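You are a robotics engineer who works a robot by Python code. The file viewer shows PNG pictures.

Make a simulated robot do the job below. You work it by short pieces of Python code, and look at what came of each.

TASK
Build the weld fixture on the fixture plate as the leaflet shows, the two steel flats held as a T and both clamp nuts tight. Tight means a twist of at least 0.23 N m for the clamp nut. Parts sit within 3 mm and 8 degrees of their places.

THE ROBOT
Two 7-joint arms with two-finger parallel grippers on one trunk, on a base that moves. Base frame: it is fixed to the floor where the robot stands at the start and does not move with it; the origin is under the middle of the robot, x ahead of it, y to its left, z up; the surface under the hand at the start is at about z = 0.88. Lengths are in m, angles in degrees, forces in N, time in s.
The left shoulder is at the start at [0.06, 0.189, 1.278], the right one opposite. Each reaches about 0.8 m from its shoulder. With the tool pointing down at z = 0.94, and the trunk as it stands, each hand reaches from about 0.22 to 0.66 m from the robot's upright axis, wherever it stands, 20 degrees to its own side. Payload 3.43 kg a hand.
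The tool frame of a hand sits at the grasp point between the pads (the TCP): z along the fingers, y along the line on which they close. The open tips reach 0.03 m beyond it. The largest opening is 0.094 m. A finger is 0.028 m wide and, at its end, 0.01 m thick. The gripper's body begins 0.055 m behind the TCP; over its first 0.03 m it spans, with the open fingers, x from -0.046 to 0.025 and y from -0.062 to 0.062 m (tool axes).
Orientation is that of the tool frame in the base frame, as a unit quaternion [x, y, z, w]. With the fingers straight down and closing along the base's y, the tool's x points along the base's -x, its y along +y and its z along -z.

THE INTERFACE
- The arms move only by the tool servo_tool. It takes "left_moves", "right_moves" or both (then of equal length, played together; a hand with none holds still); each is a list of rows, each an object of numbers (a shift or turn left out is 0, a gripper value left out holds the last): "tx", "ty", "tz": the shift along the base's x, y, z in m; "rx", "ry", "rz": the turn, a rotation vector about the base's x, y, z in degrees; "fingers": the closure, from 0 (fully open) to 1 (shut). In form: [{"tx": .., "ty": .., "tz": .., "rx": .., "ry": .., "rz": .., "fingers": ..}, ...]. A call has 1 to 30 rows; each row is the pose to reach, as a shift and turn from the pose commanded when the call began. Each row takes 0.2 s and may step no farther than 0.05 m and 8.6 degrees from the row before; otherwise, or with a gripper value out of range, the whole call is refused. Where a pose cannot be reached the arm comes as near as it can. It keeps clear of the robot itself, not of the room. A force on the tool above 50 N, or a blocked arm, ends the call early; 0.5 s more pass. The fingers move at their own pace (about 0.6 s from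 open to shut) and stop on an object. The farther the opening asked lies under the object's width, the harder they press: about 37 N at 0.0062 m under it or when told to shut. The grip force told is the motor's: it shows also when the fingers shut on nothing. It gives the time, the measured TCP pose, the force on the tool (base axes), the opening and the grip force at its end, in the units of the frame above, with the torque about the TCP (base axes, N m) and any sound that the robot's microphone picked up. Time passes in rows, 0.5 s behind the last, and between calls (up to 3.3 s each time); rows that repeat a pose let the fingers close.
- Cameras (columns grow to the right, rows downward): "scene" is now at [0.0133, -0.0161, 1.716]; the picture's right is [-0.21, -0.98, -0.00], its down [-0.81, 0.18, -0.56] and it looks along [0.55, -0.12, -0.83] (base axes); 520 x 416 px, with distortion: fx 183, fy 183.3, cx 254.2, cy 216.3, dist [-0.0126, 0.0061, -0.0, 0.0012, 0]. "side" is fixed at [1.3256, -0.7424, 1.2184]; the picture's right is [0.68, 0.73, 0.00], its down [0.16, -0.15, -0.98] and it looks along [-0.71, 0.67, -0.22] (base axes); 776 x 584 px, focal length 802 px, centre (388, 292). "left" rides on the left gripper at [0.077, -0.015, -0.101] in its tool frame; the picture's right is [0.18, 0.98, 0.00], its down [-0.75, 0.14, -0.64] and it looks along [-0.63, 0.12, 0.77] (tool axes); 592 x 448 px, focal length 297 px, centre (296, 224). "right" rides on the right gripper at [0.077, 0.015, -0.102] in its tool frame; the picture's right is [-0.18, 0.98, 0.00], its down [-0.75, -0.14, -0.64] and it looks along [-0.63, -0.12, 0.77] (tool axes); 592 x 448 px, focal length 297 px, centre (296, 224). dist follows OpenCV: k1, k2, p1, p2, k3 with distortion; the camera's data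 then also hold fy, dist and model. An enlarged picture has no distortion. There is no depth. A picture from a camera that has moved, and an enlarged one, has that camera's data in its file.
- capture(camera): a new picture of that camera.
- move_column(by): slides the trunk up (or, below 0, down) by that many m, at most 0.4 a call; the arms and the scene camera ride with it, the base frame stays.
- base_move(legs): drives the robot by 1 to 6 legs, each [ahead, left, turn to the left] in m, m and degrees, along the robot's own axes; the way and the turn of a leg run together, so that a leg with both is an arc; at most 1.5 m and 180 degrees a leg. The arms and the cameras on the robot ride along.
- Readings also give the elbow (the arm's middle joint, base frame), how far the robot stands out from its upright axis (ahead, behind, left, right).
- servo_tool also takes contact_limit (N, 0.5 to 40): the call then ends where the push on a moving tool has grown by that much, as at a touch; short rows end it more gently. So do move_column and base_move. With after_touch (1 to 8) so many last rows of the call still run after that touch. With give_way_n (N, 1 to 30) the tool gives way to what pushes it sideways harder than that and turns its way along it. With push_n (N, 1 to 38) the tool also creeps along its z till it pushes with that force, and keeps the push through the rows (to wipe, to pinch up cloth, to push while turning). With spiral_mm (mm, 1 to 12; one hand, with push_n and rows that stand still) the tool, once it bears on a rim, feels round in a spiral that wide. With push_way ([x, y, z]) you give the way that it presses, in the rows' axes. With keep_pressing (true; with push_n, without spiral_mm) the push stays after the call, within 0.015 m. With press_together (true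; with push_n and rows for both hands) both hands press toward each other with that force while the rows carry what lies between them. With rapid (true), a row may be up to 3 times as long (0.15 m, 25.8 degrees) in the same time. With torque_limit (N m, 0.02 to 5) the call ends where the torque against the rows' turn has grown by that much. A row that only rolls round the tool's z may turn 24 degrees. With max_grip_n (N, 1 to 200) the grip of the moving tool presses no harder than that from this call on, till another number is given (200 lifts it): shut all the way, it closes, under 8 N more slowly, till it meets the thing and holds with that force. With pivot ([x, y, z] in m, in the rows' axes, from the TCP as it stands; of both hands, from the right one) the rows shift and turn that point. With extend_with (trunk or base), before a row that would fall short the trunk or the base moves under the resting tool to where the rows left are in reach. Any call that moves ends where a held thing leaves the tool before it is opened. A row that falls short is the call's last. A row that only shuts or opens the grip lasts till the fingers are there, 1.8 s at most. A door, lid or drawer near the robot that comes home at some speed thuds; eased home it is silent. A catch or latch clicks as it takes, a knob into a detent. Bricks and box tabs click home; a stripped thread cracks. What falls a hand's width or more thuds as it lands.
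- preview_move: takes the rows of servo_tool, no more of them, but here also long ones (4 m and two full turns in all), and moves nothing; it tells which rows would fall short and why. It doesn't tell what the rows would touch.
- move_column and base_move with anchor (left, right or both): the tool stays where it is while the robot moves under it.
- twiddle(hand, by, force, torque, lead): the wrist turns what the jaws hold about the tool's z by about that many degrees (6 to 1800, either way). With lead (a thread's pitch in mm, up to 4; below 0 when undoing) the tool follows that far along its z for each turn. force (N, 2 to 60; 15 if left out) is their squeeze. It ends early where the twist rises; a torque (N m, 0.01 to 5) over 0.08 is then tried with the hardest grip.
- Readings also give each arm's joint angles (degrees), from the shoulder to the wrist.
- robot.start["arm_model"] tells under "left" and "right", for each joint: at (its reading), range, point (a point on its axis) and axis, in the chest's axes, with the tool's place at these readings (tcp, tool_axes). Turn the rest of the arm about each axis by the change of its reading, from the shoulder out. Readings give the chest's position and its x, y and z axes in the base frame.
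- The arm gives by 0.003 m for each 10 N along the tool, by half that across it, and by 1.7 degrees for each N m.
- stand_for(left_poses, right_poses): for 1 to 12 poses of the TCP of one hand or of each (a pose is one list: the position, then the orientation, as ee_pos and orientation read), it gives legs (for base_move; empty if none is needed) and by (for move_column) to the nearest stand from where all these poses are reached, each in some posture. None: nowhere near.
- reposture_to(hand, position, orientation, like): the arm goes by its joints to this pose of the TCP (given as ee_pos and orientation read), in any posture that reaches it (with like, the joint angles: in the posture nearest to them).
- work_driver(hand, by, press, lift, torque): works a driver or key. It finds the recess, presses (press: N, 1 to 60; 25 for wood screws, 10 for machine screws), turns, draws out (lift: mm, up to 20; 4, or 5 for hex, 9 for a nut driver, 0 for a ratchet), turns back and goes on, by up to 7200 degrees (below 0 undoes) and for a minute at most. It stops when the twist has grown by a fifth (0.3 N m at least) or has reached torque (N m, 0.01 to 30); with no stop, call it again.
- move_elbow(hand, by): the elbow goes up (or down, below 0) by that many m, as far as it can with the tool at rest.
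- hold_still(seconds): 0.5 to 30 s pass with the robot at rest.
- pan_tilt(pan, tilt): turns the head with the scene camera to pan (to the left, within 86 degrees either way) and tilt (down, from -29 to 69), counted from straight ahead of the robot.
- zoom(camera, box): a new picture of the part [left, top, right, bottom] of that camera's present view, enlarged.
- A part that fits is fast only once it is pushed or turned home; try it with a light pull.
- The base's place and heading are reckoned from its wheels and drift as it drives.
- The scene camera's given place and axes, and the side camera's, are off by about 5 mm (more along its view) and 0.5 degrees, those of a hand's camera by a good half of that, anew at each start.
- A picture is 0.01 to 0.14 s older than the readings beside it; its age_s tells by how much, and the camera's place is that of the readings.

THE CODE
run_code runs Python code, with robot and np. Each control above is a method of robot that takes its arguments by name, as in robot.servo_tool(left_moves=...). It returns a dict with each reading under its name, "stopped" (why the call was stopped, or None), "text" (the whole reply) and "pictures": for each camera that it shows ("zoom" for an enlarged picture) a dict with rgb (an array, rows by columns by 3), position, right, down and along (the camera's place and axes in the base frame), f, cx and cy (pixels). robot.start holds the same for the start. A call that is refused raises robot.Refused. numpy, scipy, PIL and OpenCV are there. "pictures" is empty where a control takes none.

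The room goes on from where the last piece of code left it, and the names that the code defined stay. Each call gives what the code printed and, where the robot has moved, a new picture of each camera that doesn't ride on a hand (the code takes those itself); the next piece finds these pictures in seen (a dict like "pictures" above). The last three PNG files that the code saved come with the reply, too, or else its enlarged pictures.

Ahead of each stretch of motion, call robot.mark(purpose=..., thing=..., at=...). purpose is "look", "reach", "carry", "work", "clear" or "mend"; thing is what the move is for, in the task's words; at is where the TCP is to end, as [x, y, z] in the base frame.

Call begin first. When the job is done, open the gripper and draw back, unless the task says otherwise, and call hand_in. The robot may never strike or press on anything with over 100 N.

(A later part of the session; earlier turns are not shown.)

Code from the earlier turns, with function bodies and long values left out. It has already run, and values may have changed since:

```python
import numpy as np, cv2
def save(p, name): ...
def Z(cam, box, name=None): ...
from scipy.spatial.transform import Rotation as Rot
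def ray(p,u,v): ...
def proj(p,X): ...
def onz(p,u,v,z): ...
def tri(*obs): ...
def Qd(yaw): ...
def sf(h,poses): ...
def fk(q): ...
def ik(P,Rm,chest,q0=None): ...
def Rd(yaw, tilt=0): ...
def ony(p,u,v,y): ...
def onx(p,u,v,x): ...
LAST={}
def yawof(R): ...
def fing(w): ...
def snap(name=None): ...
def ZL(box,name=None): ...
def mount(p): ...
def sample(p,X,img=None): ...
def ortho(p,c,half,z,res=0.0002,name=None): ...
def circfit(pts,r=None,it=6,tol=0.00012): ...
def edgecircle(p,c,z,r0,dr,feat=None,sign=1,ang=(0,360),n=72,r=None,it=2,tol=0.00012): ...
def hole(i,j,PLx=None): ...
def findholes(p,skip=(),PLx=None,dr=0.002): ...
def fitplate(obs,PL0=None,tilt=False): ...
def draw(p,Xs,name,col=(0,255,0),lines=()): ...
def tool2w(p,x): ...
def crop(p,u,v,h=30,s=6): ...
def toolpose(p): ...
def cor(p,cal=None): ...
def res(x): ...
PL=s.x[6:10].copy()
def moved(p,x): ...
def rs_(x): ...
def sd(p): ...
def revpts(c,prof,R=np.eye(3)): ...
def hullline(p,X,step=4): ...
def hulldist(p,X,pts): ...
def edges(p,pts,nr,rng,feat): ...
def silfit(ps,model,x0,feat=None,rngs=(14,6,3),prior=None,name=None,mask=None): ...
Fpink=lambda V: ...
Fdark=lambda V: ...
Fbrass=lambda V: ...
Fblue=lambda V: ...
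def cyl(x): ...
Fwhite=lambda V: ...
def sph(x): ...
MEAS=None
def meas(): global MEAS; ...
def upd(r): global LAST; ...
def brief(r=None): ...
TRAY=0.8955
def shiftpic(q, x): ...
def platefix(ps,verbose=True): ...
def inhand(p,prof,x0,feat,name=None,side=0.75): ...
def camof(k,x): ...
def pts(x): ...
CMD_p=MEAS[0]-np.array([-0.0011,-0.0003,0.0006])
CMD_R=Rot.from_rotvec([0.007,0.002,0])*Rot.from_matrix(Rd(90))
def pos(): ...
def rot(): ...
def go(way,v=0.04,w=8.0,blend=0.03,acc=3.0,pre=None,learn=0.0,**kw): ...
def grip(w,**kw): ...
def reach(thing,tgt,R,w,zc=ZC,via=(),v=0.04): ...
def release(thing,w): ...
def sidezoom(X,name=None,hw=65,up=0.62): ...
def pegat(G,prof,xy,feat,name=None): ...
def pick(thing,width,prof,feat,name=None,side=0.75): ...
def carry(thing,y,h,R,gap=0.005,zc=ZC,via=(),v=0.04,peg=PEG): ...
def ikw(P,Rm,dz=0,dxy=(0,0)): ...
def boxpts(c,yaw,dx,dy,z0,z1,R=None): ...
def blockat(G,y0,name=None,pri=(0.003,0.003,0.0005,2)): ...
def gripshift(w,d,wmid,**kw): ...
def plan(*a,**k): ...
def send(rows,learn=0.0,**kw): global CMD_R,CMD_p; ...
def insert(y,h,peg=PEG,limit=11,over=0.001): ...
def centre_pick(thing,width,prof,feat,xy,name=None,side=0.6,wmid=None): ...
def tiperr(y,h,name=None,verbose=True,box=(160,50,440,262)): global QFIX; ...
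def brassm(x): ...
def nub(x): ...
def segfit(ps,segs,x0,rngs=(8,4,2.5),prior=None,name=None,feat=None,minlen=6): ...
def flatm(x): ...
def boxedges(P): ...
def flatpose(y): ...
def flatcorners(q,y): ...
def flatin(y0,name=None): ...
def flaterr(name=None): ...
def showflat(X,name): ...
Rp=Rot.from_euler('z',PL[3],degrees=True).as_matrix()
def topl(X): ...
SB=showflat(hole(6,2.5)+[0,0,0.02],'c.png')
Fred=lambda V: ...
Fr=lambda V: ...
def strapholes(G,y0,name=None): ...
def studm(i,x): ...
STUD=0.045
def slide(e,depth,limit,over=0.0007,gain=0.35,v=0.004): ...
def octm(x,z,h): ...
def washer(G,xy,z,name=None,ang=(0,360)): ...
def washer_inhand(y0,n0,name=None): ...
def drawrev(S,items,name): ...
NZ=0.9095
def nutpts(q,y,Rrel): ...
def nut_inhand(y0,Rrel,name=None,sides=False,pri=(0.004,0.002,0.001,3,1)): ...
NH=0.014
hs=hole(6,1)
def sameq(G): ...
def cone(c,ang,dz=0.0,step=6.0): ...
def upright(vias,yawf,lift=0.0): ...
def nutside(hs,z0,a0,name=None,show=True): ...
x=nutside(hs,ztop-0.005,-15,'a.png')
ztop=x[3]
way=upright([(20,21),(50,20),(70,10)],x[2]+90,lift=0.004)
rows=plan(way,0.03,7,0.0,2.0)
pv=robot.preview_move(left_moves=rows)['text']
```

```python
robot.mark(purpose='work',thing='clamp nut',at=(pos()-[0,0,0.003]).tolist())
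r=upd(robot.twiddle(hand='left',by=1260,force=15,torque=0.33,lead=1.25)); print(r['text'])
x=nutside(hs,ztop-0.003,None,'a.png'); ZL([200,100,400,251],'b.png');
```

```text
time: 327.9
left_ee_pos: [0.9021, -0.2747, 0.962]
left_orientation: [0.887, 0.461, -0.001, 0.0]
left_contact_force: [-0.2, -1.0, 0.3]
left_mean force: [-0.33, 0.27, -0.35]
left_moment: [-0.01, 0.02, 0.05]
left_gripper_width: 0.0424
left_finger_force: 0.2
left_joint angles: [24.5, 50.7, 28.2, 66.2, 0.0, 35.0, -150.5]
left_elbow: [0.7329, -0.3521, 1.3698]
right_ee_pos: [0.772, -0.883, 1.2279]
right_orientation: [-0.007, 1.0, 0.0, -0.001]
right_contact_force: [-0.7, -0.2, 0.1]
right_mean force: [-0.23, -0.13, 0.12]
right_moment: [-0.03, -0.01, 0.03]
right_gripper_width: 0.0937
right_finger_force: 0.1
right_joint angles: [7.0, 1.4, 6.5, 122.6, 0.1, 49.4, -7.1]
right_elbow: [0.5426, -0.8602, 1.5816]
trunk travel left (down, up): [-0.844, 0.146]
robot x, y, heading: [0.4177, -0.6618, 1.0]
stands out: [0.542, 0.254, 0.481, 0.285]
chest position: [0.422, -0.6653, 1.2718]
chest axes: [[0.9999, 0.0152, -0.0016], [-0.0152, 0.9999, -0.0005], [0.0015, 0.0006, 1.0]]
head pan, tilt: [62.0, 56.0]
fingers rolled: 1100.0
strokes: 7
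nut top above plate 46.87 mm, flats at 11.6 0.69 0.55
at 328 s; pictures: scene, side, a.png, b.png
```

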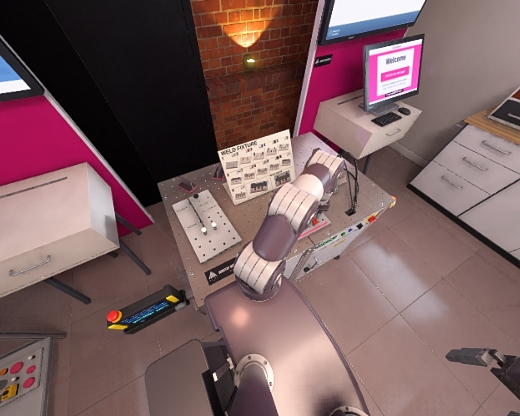

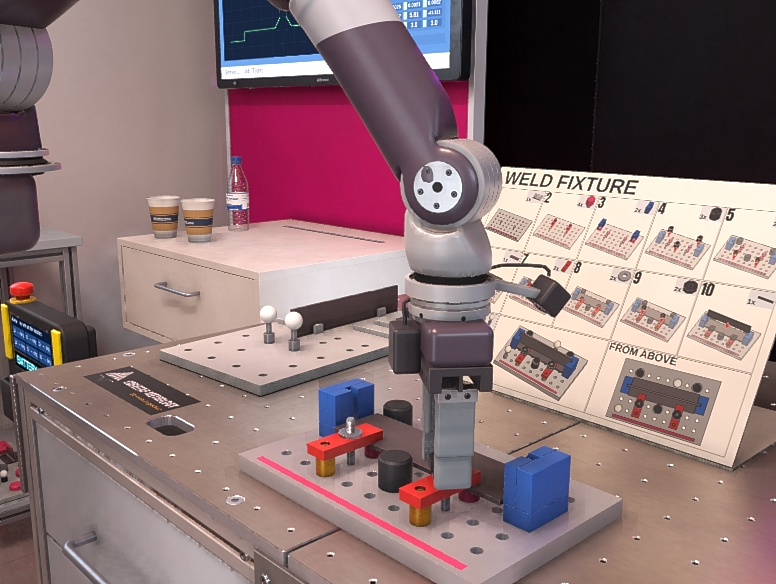

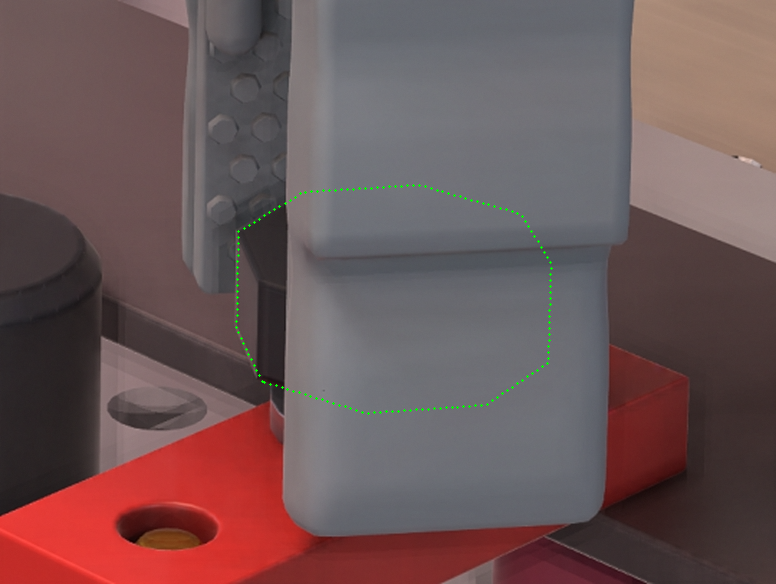

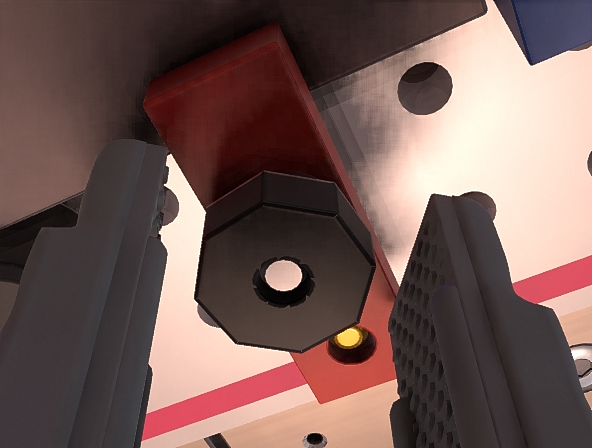

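```python
print(r['stopped'],[k for k in r.keys() if not k.startswith(('left','right'))])
def resync():
    global CMD_p,CMD_R
    CMD_p=MEAS[0].copy(); CMD_R=Rot.from_matrix(MEAS[1])
resync()
def nuthand(hs,z0,name=None):
    tiperr(np.zeros(3),hs,verbose=False); G=ZL([215,115,375,236]); q=sameq(G); a0=yawof(q['R'])
    o=edgecircle(q,hs,z0,0.0044,0.0015,sign=0,it=2)
    x,a,b=silfit([q],lambda x:octm([x[0],x[1],x[2],0.0276],x[3],0.010),[hs[0],hs[1],a0,z0],None,rngs=(16,6,3),prior=lambda x:(x[:2]-hs[:2])/0.00003,name=name)
    print('nut top %.2f mm'%((x[3]-PL[2])*1000),'flats vs fingers %.1f'%(x[2]-a0),round(a,2),round(b,2),'tcp-axis',np.round((q['tcp']-hs)*1000,2)); return x
x=nuthand(hs,PL[2]+0.0465,'a.png')
robot.mark(purpose='work',thing='clamp nut',at=(pos()-[0,0,0.001]).tolist())
r=upd(robot.twiddle(hand='left',by=540,force=15,torque=0.33,lead=1.25)); resync(); brief()
x=nuthand(hs,PL[2]+0.046,'b.png')
```

```text
None ['stopped', 'text', 'time', 'trunk travel left (down, up)', 'robot x, y, heading', 'stands out', 'chest position', 'chest axes', 'head pan, tilt', 'fingers rolled', 'strokes', 'pictures']
nut top 47.15 mm flats vs fingers 0.4 0.07 0.96 tcp-axis [ 0.44  3.32 63.75]
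t 369.6 pos [ 902.5 -274.7  961. ] yaw 57.18 z [-0.0033 -0.0064 -1.    ] F [0.1, 0.5, 0.0] M [-0.01, -0.04, 0.02] w 0.0424 gf 0.0 stop the twist at the wrist rose to the torque asked for
   > fingers rolled: 402.0
   > strokes: 5
nut top 45.40 mm flats vs fingers 3.1 0.64 0.69 tcp-axis [ 0.18 -0.23 61.02]
at 370 s; pictures: scene, side, a.png, b.png
```

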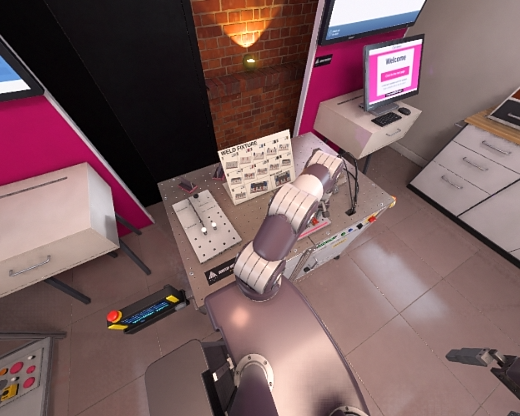

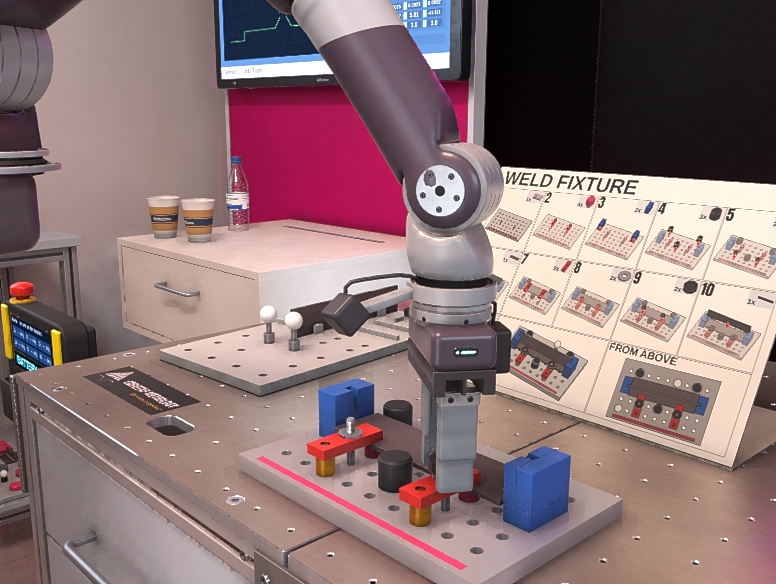

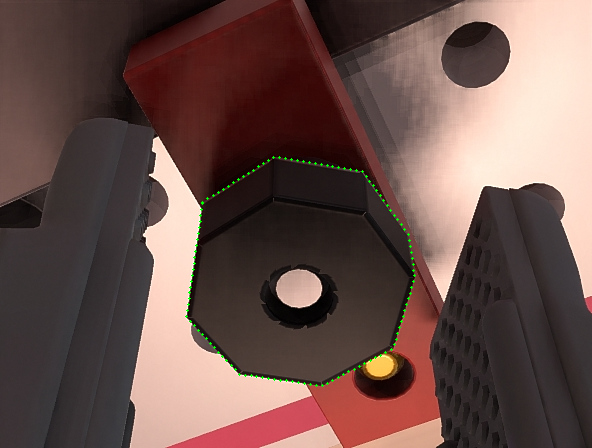

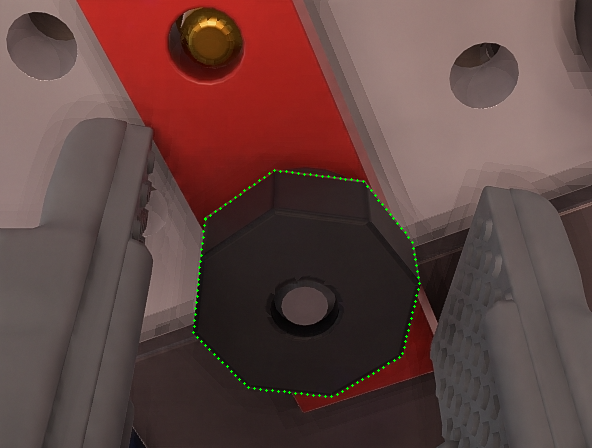

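```python
nc=np.array([0.4195,0.1606,NZ-0.005]); Rn=Rd(118,21); gp=nc-Rn@[0.004,0,0.0262]
p=pos()
way=[([p[0],p[1],1.0],None,None),([0.68,-0.17,1.005],Rd(85,3),0.04),([0.53,-0.05,1.008],Rd(105,8),0.038),(gp+[0.008,-0.03,0.062],Rn,0.038),(gp+[0.001,-0.003,0.026],Rn,0.038)]
rows=plan(way+[(gp,Rn,0.038)],0.04,8,0.015,4.0); pv=robot.preview_move(left_moves=rows)['text']; print(len(rows),pv); assert 'every row' in pv
robot.mark(purpose='reach',thing='clamp nut',at=gp.tolist())
send(plan(way,0.04,8,0.015,3.0),0.25); print(LAST['left_joint angles'],LAST['chest position'])
u,v=proj(cor(snap('a.png')),nc); NA=ZL([u-60,v-45,u+60,v+45]); q=cor(NA)
x,a,b=silfit([q],lambda x:octm([x[0],x[1],x[2],0.0276],NZ,0.010),[nc[0],nc[1],28],Fdark,rngs=(14,6,3),name='b.png'); print(x,a,b)
nutside(hole(6,1),PL[2]+0.0456,None); sidezoom(hole(6,1)+[0,0,0.033],'c.png',hw=45,up=0.5);
```

```text
23 every row is in reach
t 375.0 pos [423.7 154.3 954. ] yaw 117.82 z [-0.1636  0.3202 -0.9331] F [-0.6, -0.6, 0.5] M [0.0, 0.0, 0.03] w 0.0383 gf 0.1 stop None
   meas-cmd mm [ 0.52  1.69 -2.36] deg [ 0.2  -0.23 -0.18]
[91.3, 81.2, 8.8, 32.1, -13.9, 39.3, 35.1] [0.42, -0.664, 1.271]
[ 0.4193  0.1611 28.8305] 1.0780281777839775 0.46445497630331756
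nut top above plate 44.01 mm, flats at 14.7 0.35 0.83
at 375 s; pictures: scene, side, a.png, b.png, c.png
```

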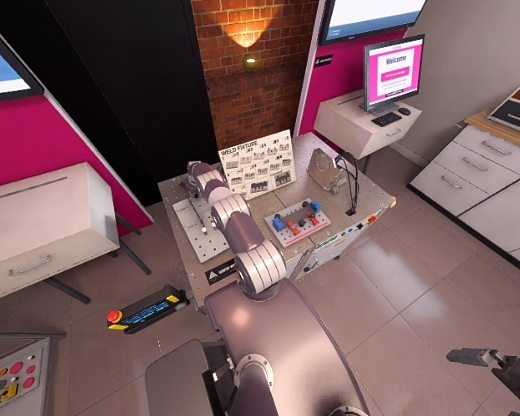

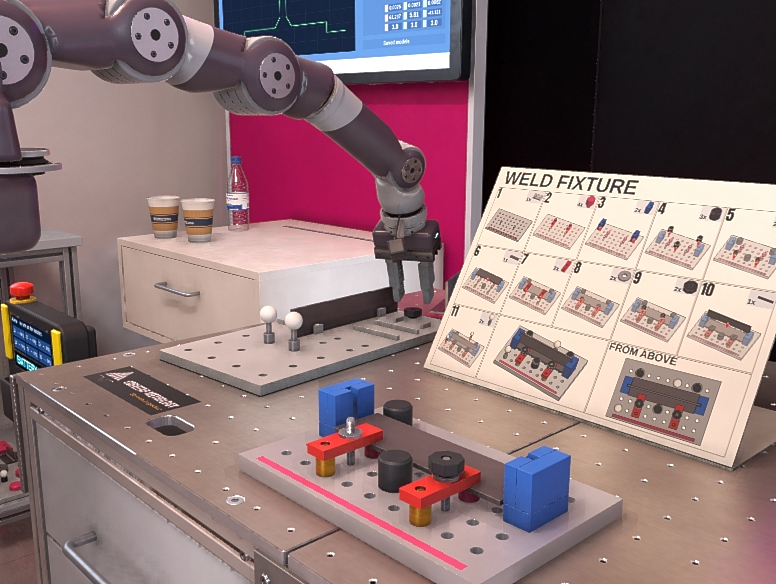

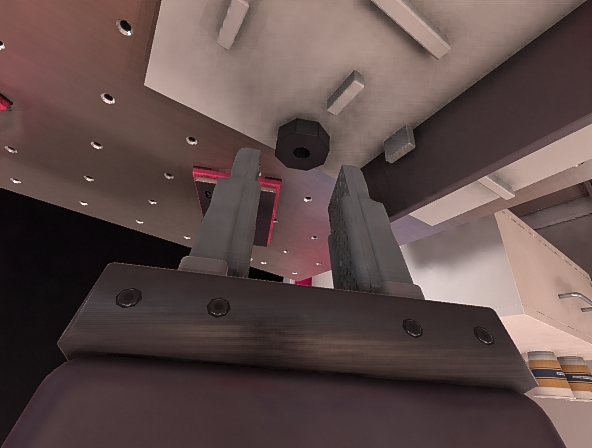

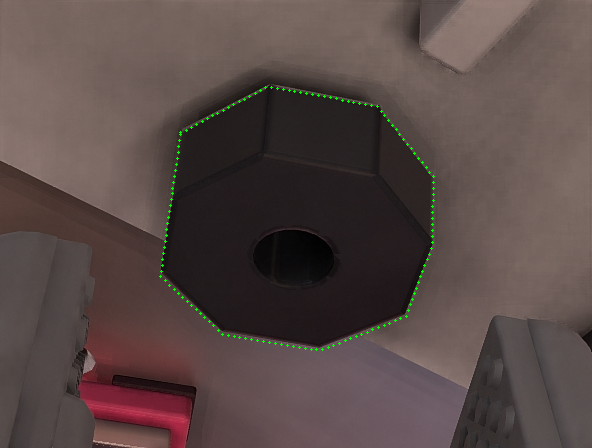

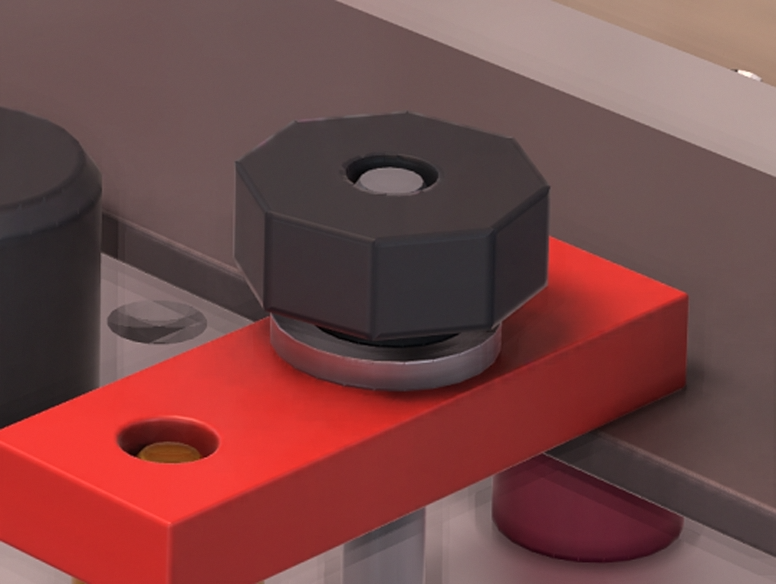

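```python
CMD_p=CMD_p+0.45*(MEAS[0]-CMD_p)
go([(gp+[0,-0.001,0.012],Rd(118.5,21),0.038),(gp,None,0.038)],v=0.012,acc=1.5,blend=0.004)
Rrel=Rn.T@Rot.from_euler('z',118,degrees=True).as_matrix(); nn=Rrel[:,2]
yn=nut_inhand([*(np.array([0.004,0,0.0262])+nn*0.005),0,0],Rrel,sides=True)
assert abs(yn[1])<0.003
grip(0.015,max_grip_n=200)
G=ZL([225,125,365,231],'a.png'); S=sidezoom(nc,'b.png',hw=36,up=0.5)
yn=nut_inhand([yn[0],0,yn[2],0,0],Rrel,pri=(0.004,0.0003,0.0005,0.5,1))
```

```text
t 376.5 pos [423.5 155.6 928.5] yaw 118.34 z [-0.1676  0.3164 -0.9337] F [-0.3, -0.5, 0.1] M [0.01, 0.0, 0.02] w 0.0383 gf 0.1 stop None
   meas-cmd mm [ 1.35 -0.04 -1.9 ] deg [ 0.06 -0.16 -0.16]
nut top centre in tool [ 1.02  0.9  21.69] [-0.39  0.09] 0.28 0.8
t 377.0 pos [423.9 155.2 928.7] yaw 118.34 z [-0.1674  0.3155 -0.9341] F [0.3, -0.8, -0.5] M [0.01, 0.02, -0.01] w 0.0269 gf 36.6 stop None
   meas-cmd mm [ 1.76 -0.4  -1.69] deg [ 0.   -0.16 -0.16]
nut top centre in tool [ 0.05  0.1  21.57] [-0.46 -0.3 ] 0.18 0.87
at 377 s; pictures: scene, side, a.png, b.png
```

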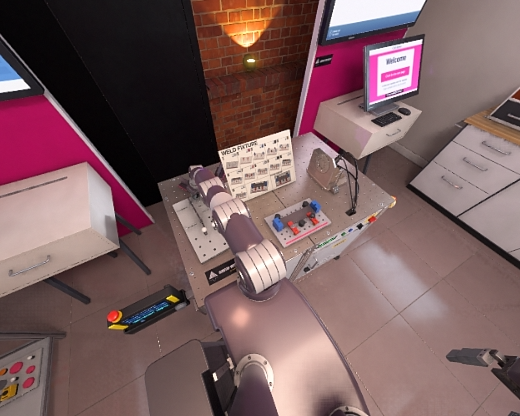

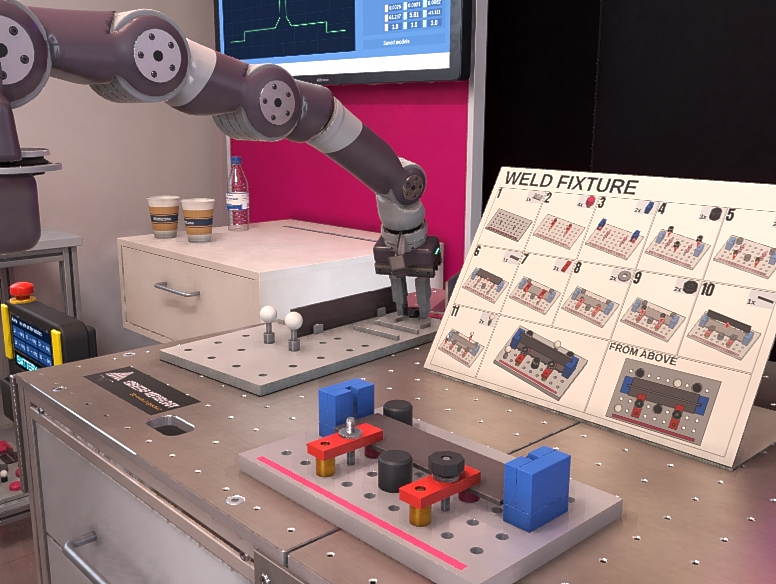

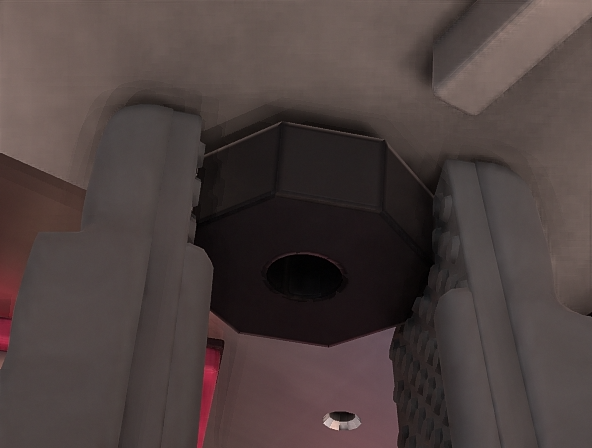

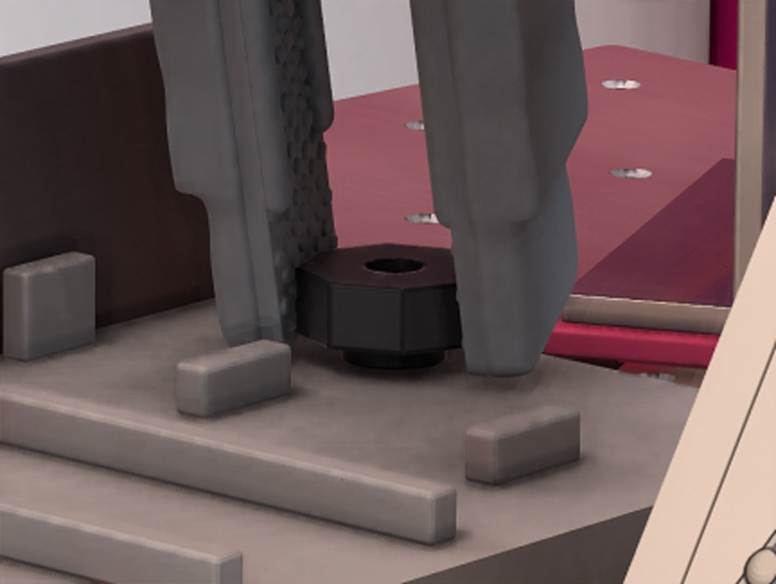

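```python
CMD_p=CMD_p+0.4*(MEAS[0]-CMD_p)
yn=np.array([0.0010,0,0.0203,0,0]); ynb=yn[:3]-nn*NH
hs=hole(2,1); R1=Rd(115,21)
t=hs+[0,0,STUD+0.005]-R1@ynb; p=pos()
way=[(p+[0.001,-0.003,0.04],None,None),([0.445,0.09,1.0],Rd(117,16),None),([0.53,-0.06,1.012],Rd(116,6),None),([0.68,-0.19,1.012],Rd(115,9),None),([t[0]-0.02,t[1]+0.015,1.008],R1,None),([t[0],t[1],1.0],R1,None),(t,R1,None)]
rows=plan(way,0.04,8,0.02,3.0); pv=robot.preview_move(left_moves=rows)['text']; print(len(rows),pv); assert 'every row' in pv
robot.mark(purpose='carry',thing='clamp nut',at=(t-[0,0,0.015]).tolist())
send(rows,0.25); print(LAST['left_joint angles'])
e=tiperr(ynb,hs+[0,0,STUD],'b.png')
G=ZL([225,125,365,231],'a.png'); S=sidezoom(hs+[0,0,0.052],'c.png',hw=45,up=0.5)
```

```text
20 every row is in reach
t 382.0 pos [ 785.5 -282.5  981. ] yaw 114.87 z [-0.1512  0.3251 -0.9335] F [-0.1, 0.0, 0.0] M [0.01, -0.02, -0.01] w 0.0269 gf 37.3 stop None
   meas-cmd mm [-0.13 -1.69 -0.3 ] deg [ 0.    0.03 -0.13]
[19.9, 20.2, 63.2, 72.1, -41.2, 33.0, 130.7]
holes 8 fix mm [0.2  1.19 0.62] deg [ 0.04 -0.   -0.03] rms 0.038
tip-target mm [ 0.06 -0.46  5.32] true-cmd [ 0.08 -0.33  0.35]
at 382 s; pictures: scene, side, b.png, a.png, c.png
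```

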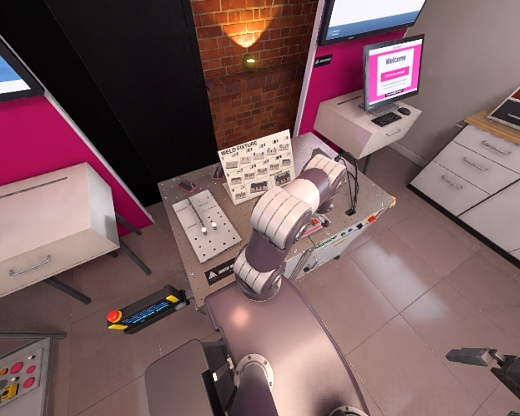

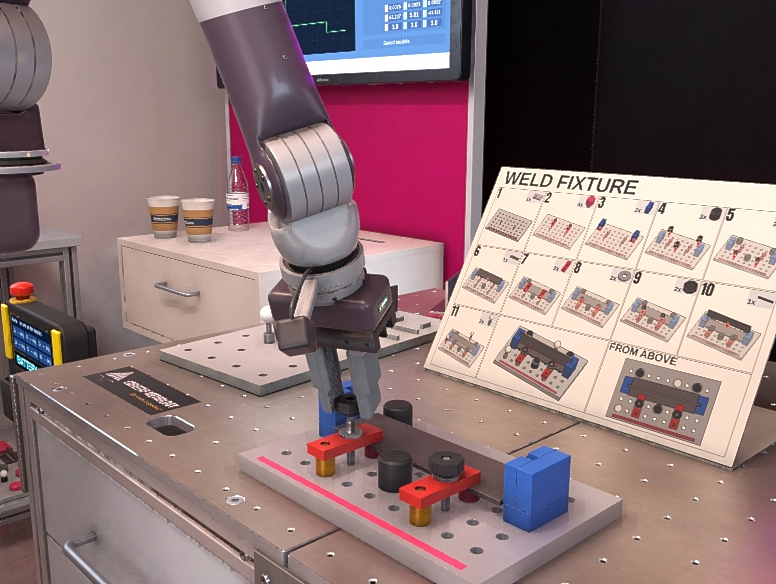

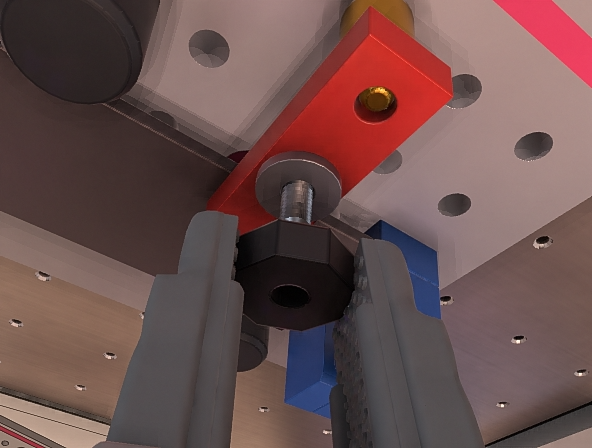

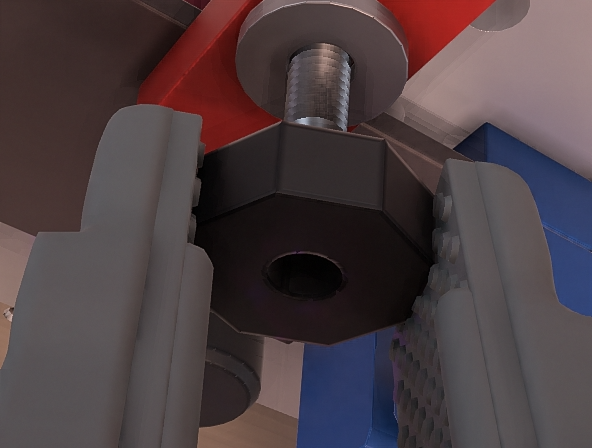

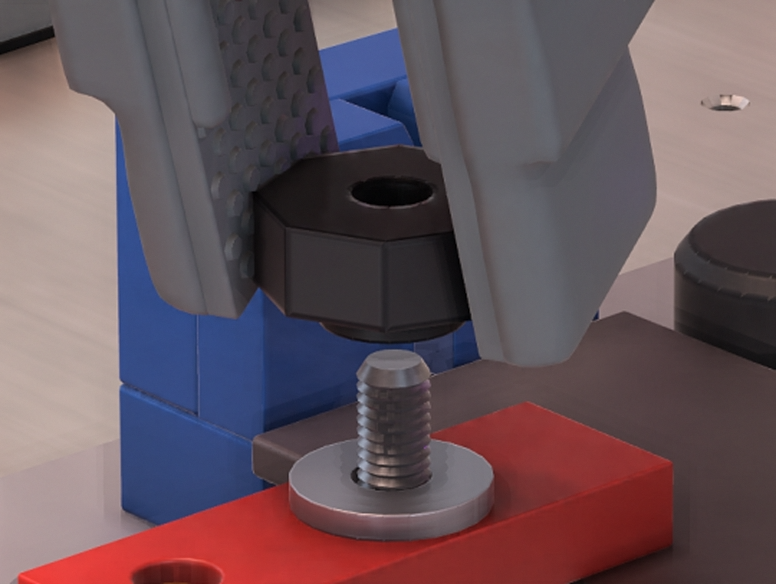

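```python
q=sameq(G)
X,er=tri((q,305,275),(S,392,191)); print('bore top - stud top',(X-hs-[0,0,STUD])*1000,er*1000,'tool',q['R'].T@(X-q['tcp'])*1000)
yn[:3]=q['R'].T@(X-q['tcp']); ynb=yn[:3]-nn*NH
e=tool2w(q,ynb)-hs-[0,0,STUD]; print(e*1000)
assert np.linalg.norm(e[:2])<0.002 and er.max()<0.0005
slide(e,0.0100,5,over=0.0,v=0.0025)
e=tiperr(ynb,hs+[0,0,STUD]); S=sidezoom(hs+[0,0,0.042],'c.png',hw=45,up=0.5)
```

```text
bore top - stud top [-0.008  -0.1609 18.9811] [0.096 0.096] tool [ 0.8271 -0.0603 20.7322]
[-0.015  -0.1513  4.9811]
t 383.9 pos [ 787.  -281.8  967.8] yaw 114.86 z [-0.1495  0.3275 -0.933 ] F [0.7, -0.4, -0.5] M [-0.01, -0.04, 0.0] w 0.0269 gf 37.0 stop stopped in row 6 (left hand): the force on the tool changed by as much as was asked; the commanded pose now lies on the row's line, as far along as the tool got
   meas-cmd mm [ 1.36 -0.78  0.02] deg [ 0.14 -0.07 -0.12]
holes 8 fix mm [-1.09  0.27  0.79] deg [-0.13  0.06 -0.04] rms 0.054
tip-target mm [ 0.25 -0.32 -8.02] true-cmd [ 0.27 -0.51  0.8 ]
at 384 s; pictures: scene, side, c.png
```

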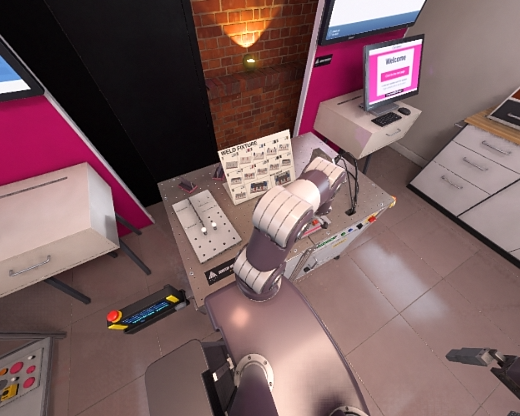

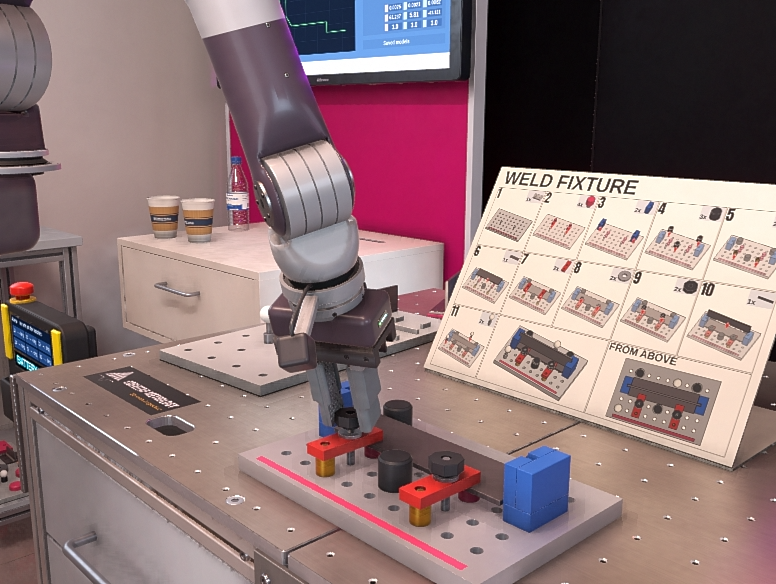

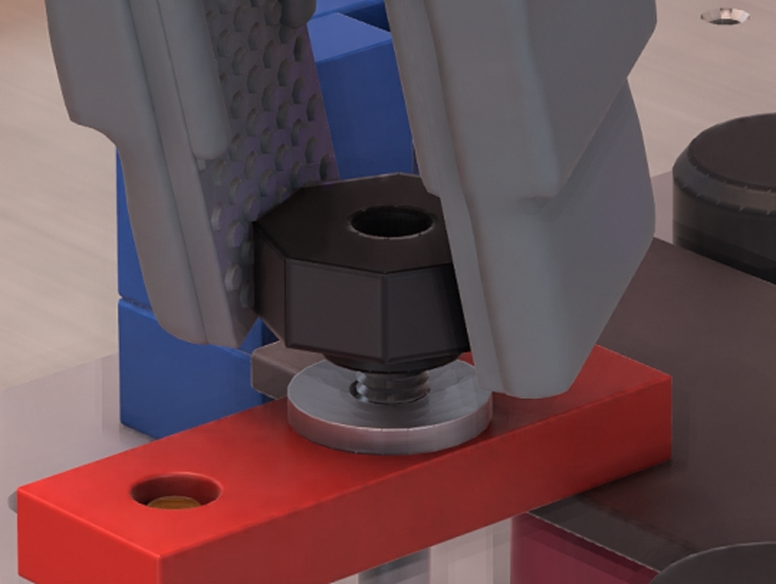

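```python
ztop=PL[2]+STUD-0.0084+NH
tgt=np.array([hs[0],hs[1]+0.0003,ztop+0.0185])
robot.mark(purpose='work',thing='clamp nut',at=tgt.tolist())
way=[(np.array([hs[0],hs[1],ztop])-Rd(115,10)@[0.0004,0,0.0197],Rd(115,10),None),(tgt,Rd(115),None)]
rows=[dict(fingers=fing(0.038))]+plan(way,0.03,7,0.0,2.0); pv=robot.preview_move(left_moves=rows)['text']; print(len(rows),pv); assert 'every row' in pv
send(rows,0.25); print(LAST['left_joint angles'])
x=nuthand(hs,ztop,'a.png'); sidezoom(hs+[0,0,0.042],'c.png',hw=45,up=0.5);
```

```text
7 every row is in reach
t 385.8 pos [ 783.3 -275.4  967. ] yaw 114.87 z [ 0.0043  0.0044 -1.    ] F [0.6, -0.9, -0.3] M [0.01, -0.03, 0.01] w 0.0377 gf 0.1 stop None
   meas-cmd mm [ 0.36 -0.63 -0.11] deg [ 0.25 -0.24 -0.13]
[32.6, 26.5, 51.2, 81.2, -0.6, 20.7, 82.0]
nut top 50.93 mm flats vs fingers -0.2 0.27 0.82 tcp-axis [-0.1  0.9 70.7]
at 386 s; pictures: scene, side, a.png, c.png
```

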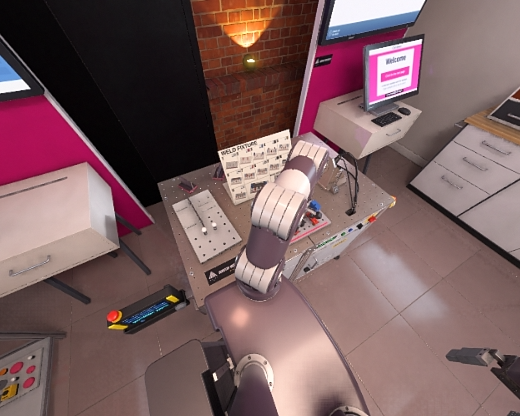

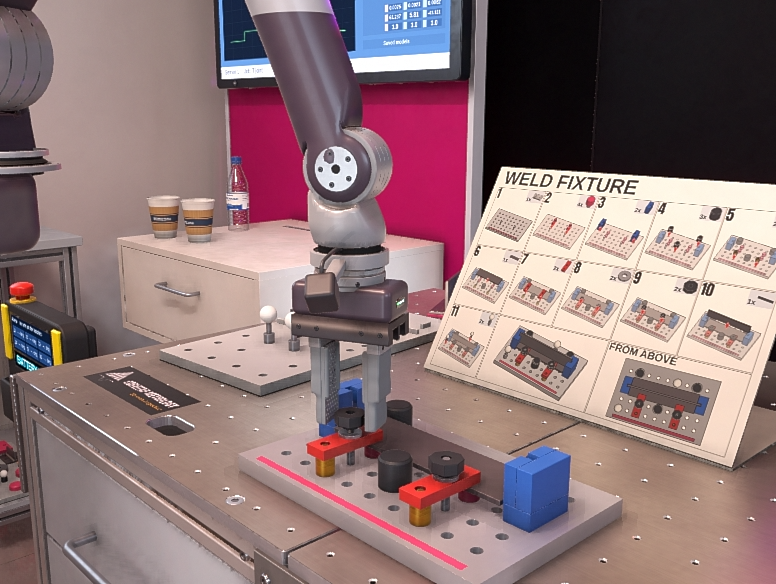

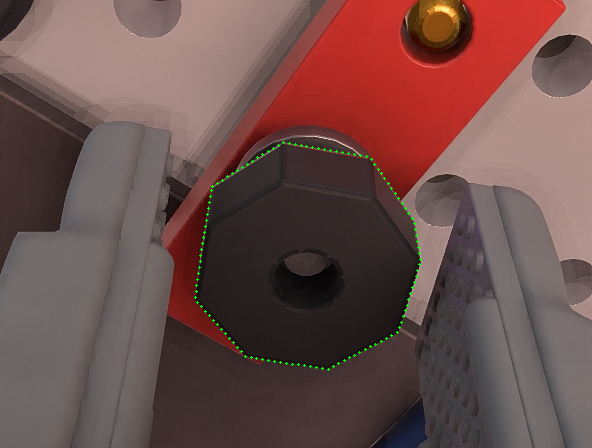

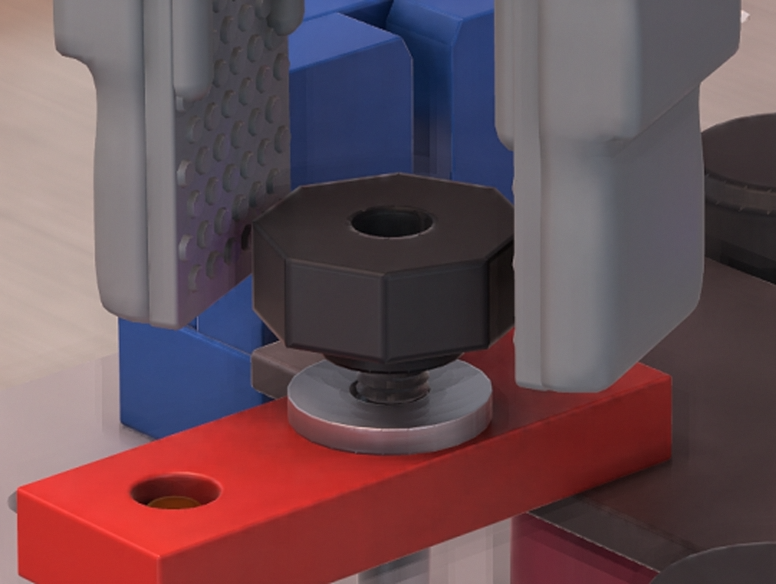

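```python
robot.mark(purpose='work',thing='clamp nut',at=(pos()-[0,0,0.005]).tolist())
r=upd(robot.twiddle(hand='left',by=1800,force=15,torque=0.33,lead=1.25)); resync(); brief()
x=nuthand(hs,PL[2]+0.047,'a.png')
if r['stopped'] is None and 0.0455<x[3]-PL[2]<0.0495:
    r=upd(robot.twiddle(hand='left',by=900,force=15,torque=0.33,lead=1.25)); resync(); brief()
    x=nuthand(hs,PL[2]+0.0457,'b.png')
```

```text
t 444.4 pos [ 783.4 -271.6  964.2] yaw -116.00 z [-0.0085 -0.0071 -0.9999] F [0.3, -0.6, 1.0] M [-0.02, -0.01, 0.0] w 0.0421 gf 0.1 stop None
   > fingers rolled: 1130.0
   > strokes: 7
nut top 47.59 mm flats vs fingers -25.6 1.18 0.44 tcp-axis [ 0.46  3.51 66.22]
t 485.5 pos [ 782.4 -273.1  964. ] yaw -60.79 z [-0.0119 -0.0066 -0.9999] F [0.4, -0.5, 0.5] M [0.01, 0.01, -0.01] w 0.043 gf 0.1 stop the twist at the wrist rose to the torque asked for
   > fingers rolled: 325.0
   > strokes: 5
nut top 46.03 mm flats vs fingers -0.3 0.13 0.94 tcp-axis [-0.13  0.17 65.72]
at 486 s; pictures: scene, side, a.png, b.png
```

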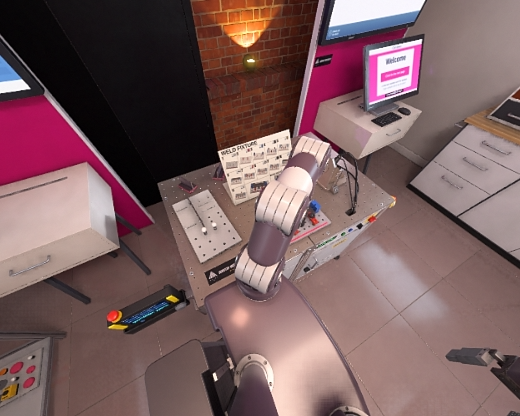

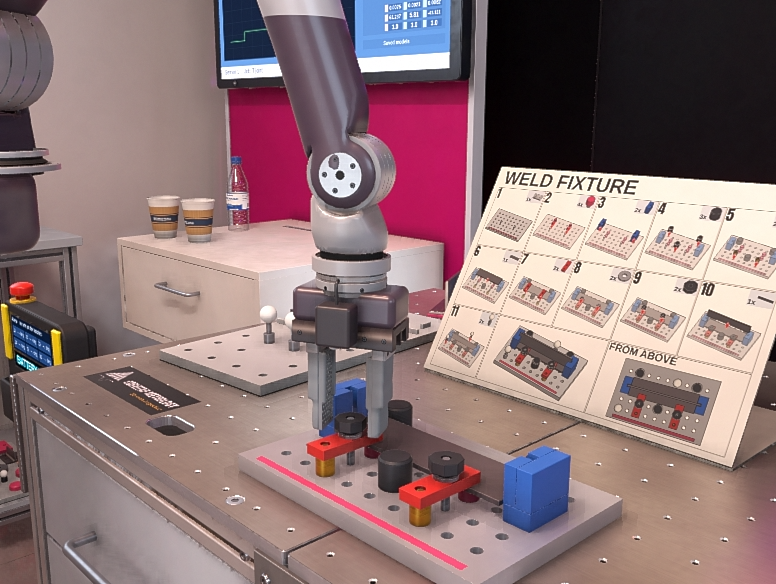

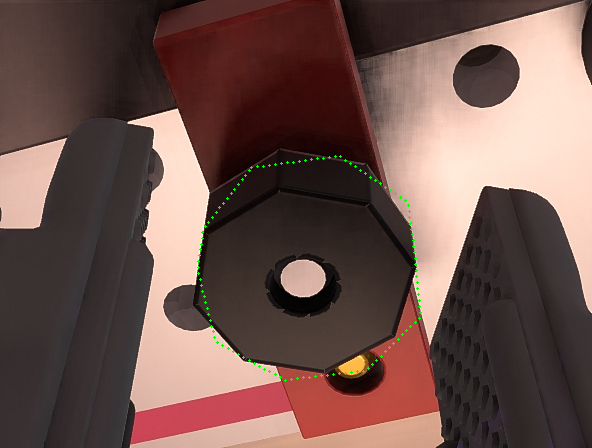

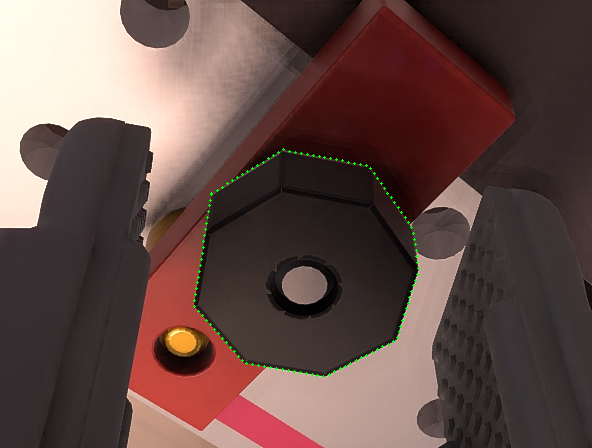

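```python
gp=np.array([0.3822,0.0548,0.951]); p=pos()
way=[([p[0],p[1],1.003],None,None),([0.60,-0.15,1.008],Rd(20),0.03),([0.392,0.02,1.01],Rd(95.4),0.024)]
rows=plan(way,0.04,8.3,0.02,3.0); pv=robot.preview_move(left_moves=rows)['text']; print(len(rows),pv); assert 'every row' in pv
robot.mark(purpose='reach',thing='steel web flat',at=gp.tolist())
send(rows,0.5)
X0=snap('a.png'); X1=ZL([220,0,420,151]); X2=ZL([200,130,400,281])
B0=sidezoom(hole(0,2.5)+[0,0,0.04],'b.png',hw=36,up=0.5); B8=sidezoom(hole(8,2.5)+[0,0,0.04],hw=40,up=0.5)
NN=sidezoom(hole(4,1)+[0,0,0.03],'c.png',hw=90,up=0.5)
```

```text
23 every row is in reach
t 491.1 pos [ 391.7   17.4 1009.2] yaw 95.42 z [-0.0054  0.0001 -1.    ] F [-1.0, 0.0, -0.4] M [-0.01, 0.0, -0.01] w 0.0247 gf 0.1 stop None
   meas-cmd mm [-0.25 -2.58 -0.78] deg [0.01 0.31 0.02]
at 491 s; pictures: scene, side, a.png, b.png, c.png
```

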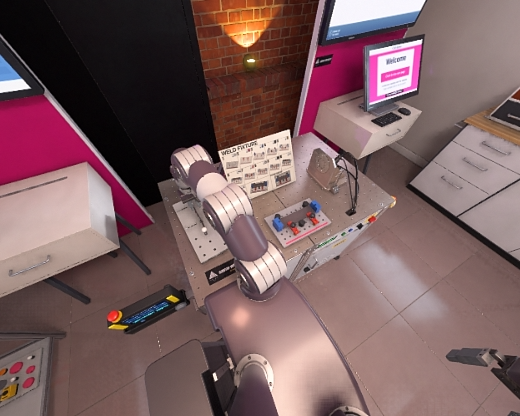

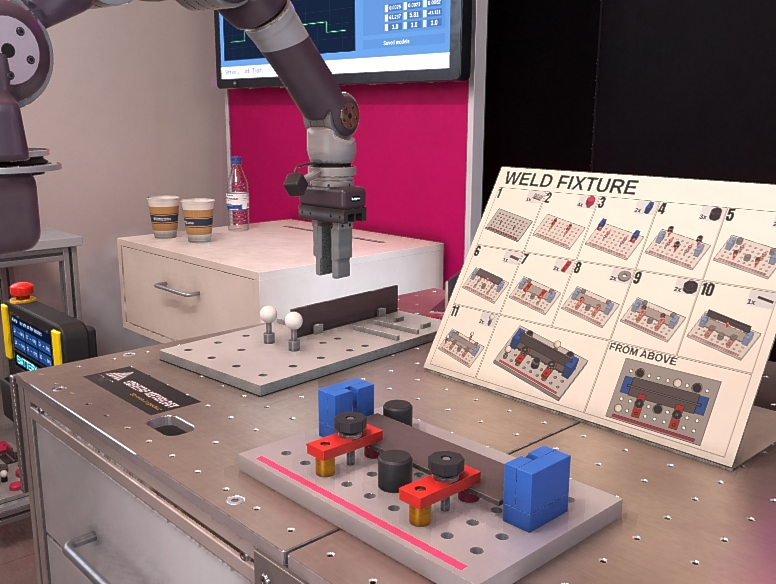

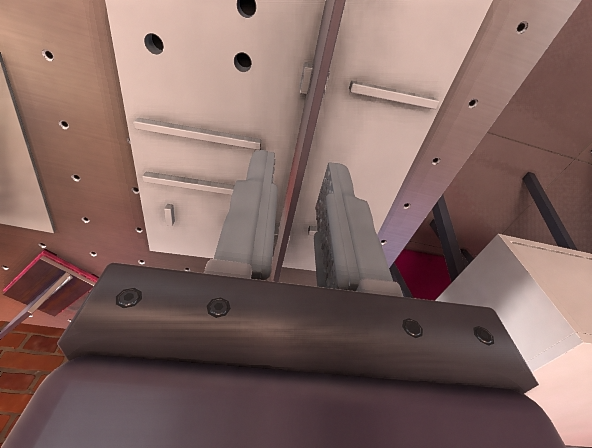

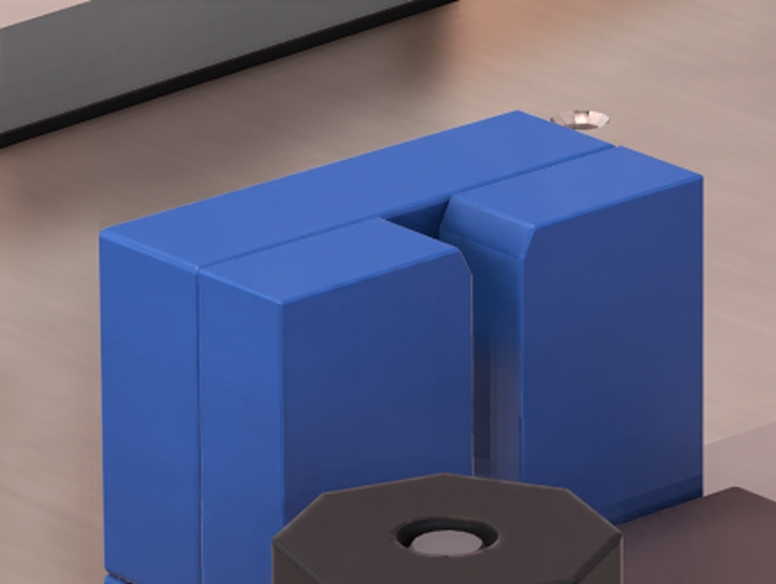

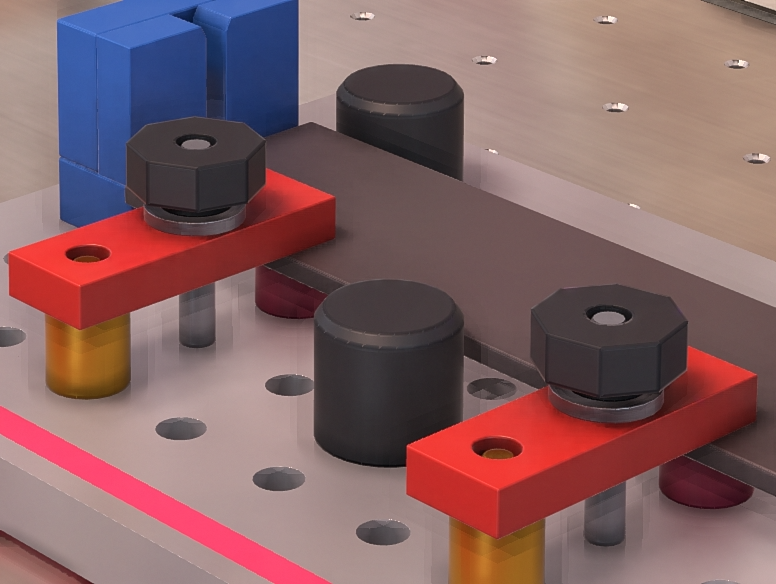

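```python
def plane(S,uv,ax,val):
    d=Rp.T@ray(S,*uv); o=topl(S['position']); return o+d*(val-o[ax])/d[ax]
print('left: outer,seam,inner',[np.round(plane(B0,uv,1,-25.7),2) for uv in ((100,235),(198,269),(283,303))])
print('slot sides',[np.round(plane(B0,uv,0,-104.9),2) for uv in ((471,300),(523,300),(458,250),(533,229),(703,178))])
print('right: inner,seam,outer',[np.round(plane(SB,uv,1,-25.7),2) for uv in ((268,353),(340,380),(432,419))])
WS1=sidezoom([0.394,-0.06,0.92],'a.png',hw=36,up=0.5); WS2=sidezoom([0.372,0.165,0.92],'b.png',hw=36,up=0.5)
def webm(x): return boxpts([x[0],x[1],TRAY],x[2],0.0046,x[3],0,x[4])
xw,a,b=silfit([cor(X1),cor(X2),WS1,WS2],webm,[0.3822,0.0548,5.4,0.2314,0.0445],None,rngs=(10,5,2.5),name='c.png'); print(xw*1000,a,b)
```

```text
left: outer,seam,inner [array([-132.33,  -25.7 ,   49.26]), array([-117.87,  -25.7 ,   49.76]), array([-105.64,  -25.7 ,   49.75])]
slot sides [array([-104.9 ,   -3.92,   44.91]), array([-104.9 ,    2.43,   43.36]), array([-104.9 ,   -5.47,   50.15]), array([-104.9 ,    3.69,   50.01]), array([-104.9 ,   24.98,   50.01])]
right: inner,seam,outer [array([ 59.34, -25.7 ,  19.87]), array([ 72.65, -25.7 ,  20.55]), array([ 89.13, -25.7 ,  20.73])]
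[ 381.5798   55.0828 5408.4991  231.2973   44.2515] 0.2392957704289813 0.8009592326139089
at 491 s; pictures: a.png, b.png
```

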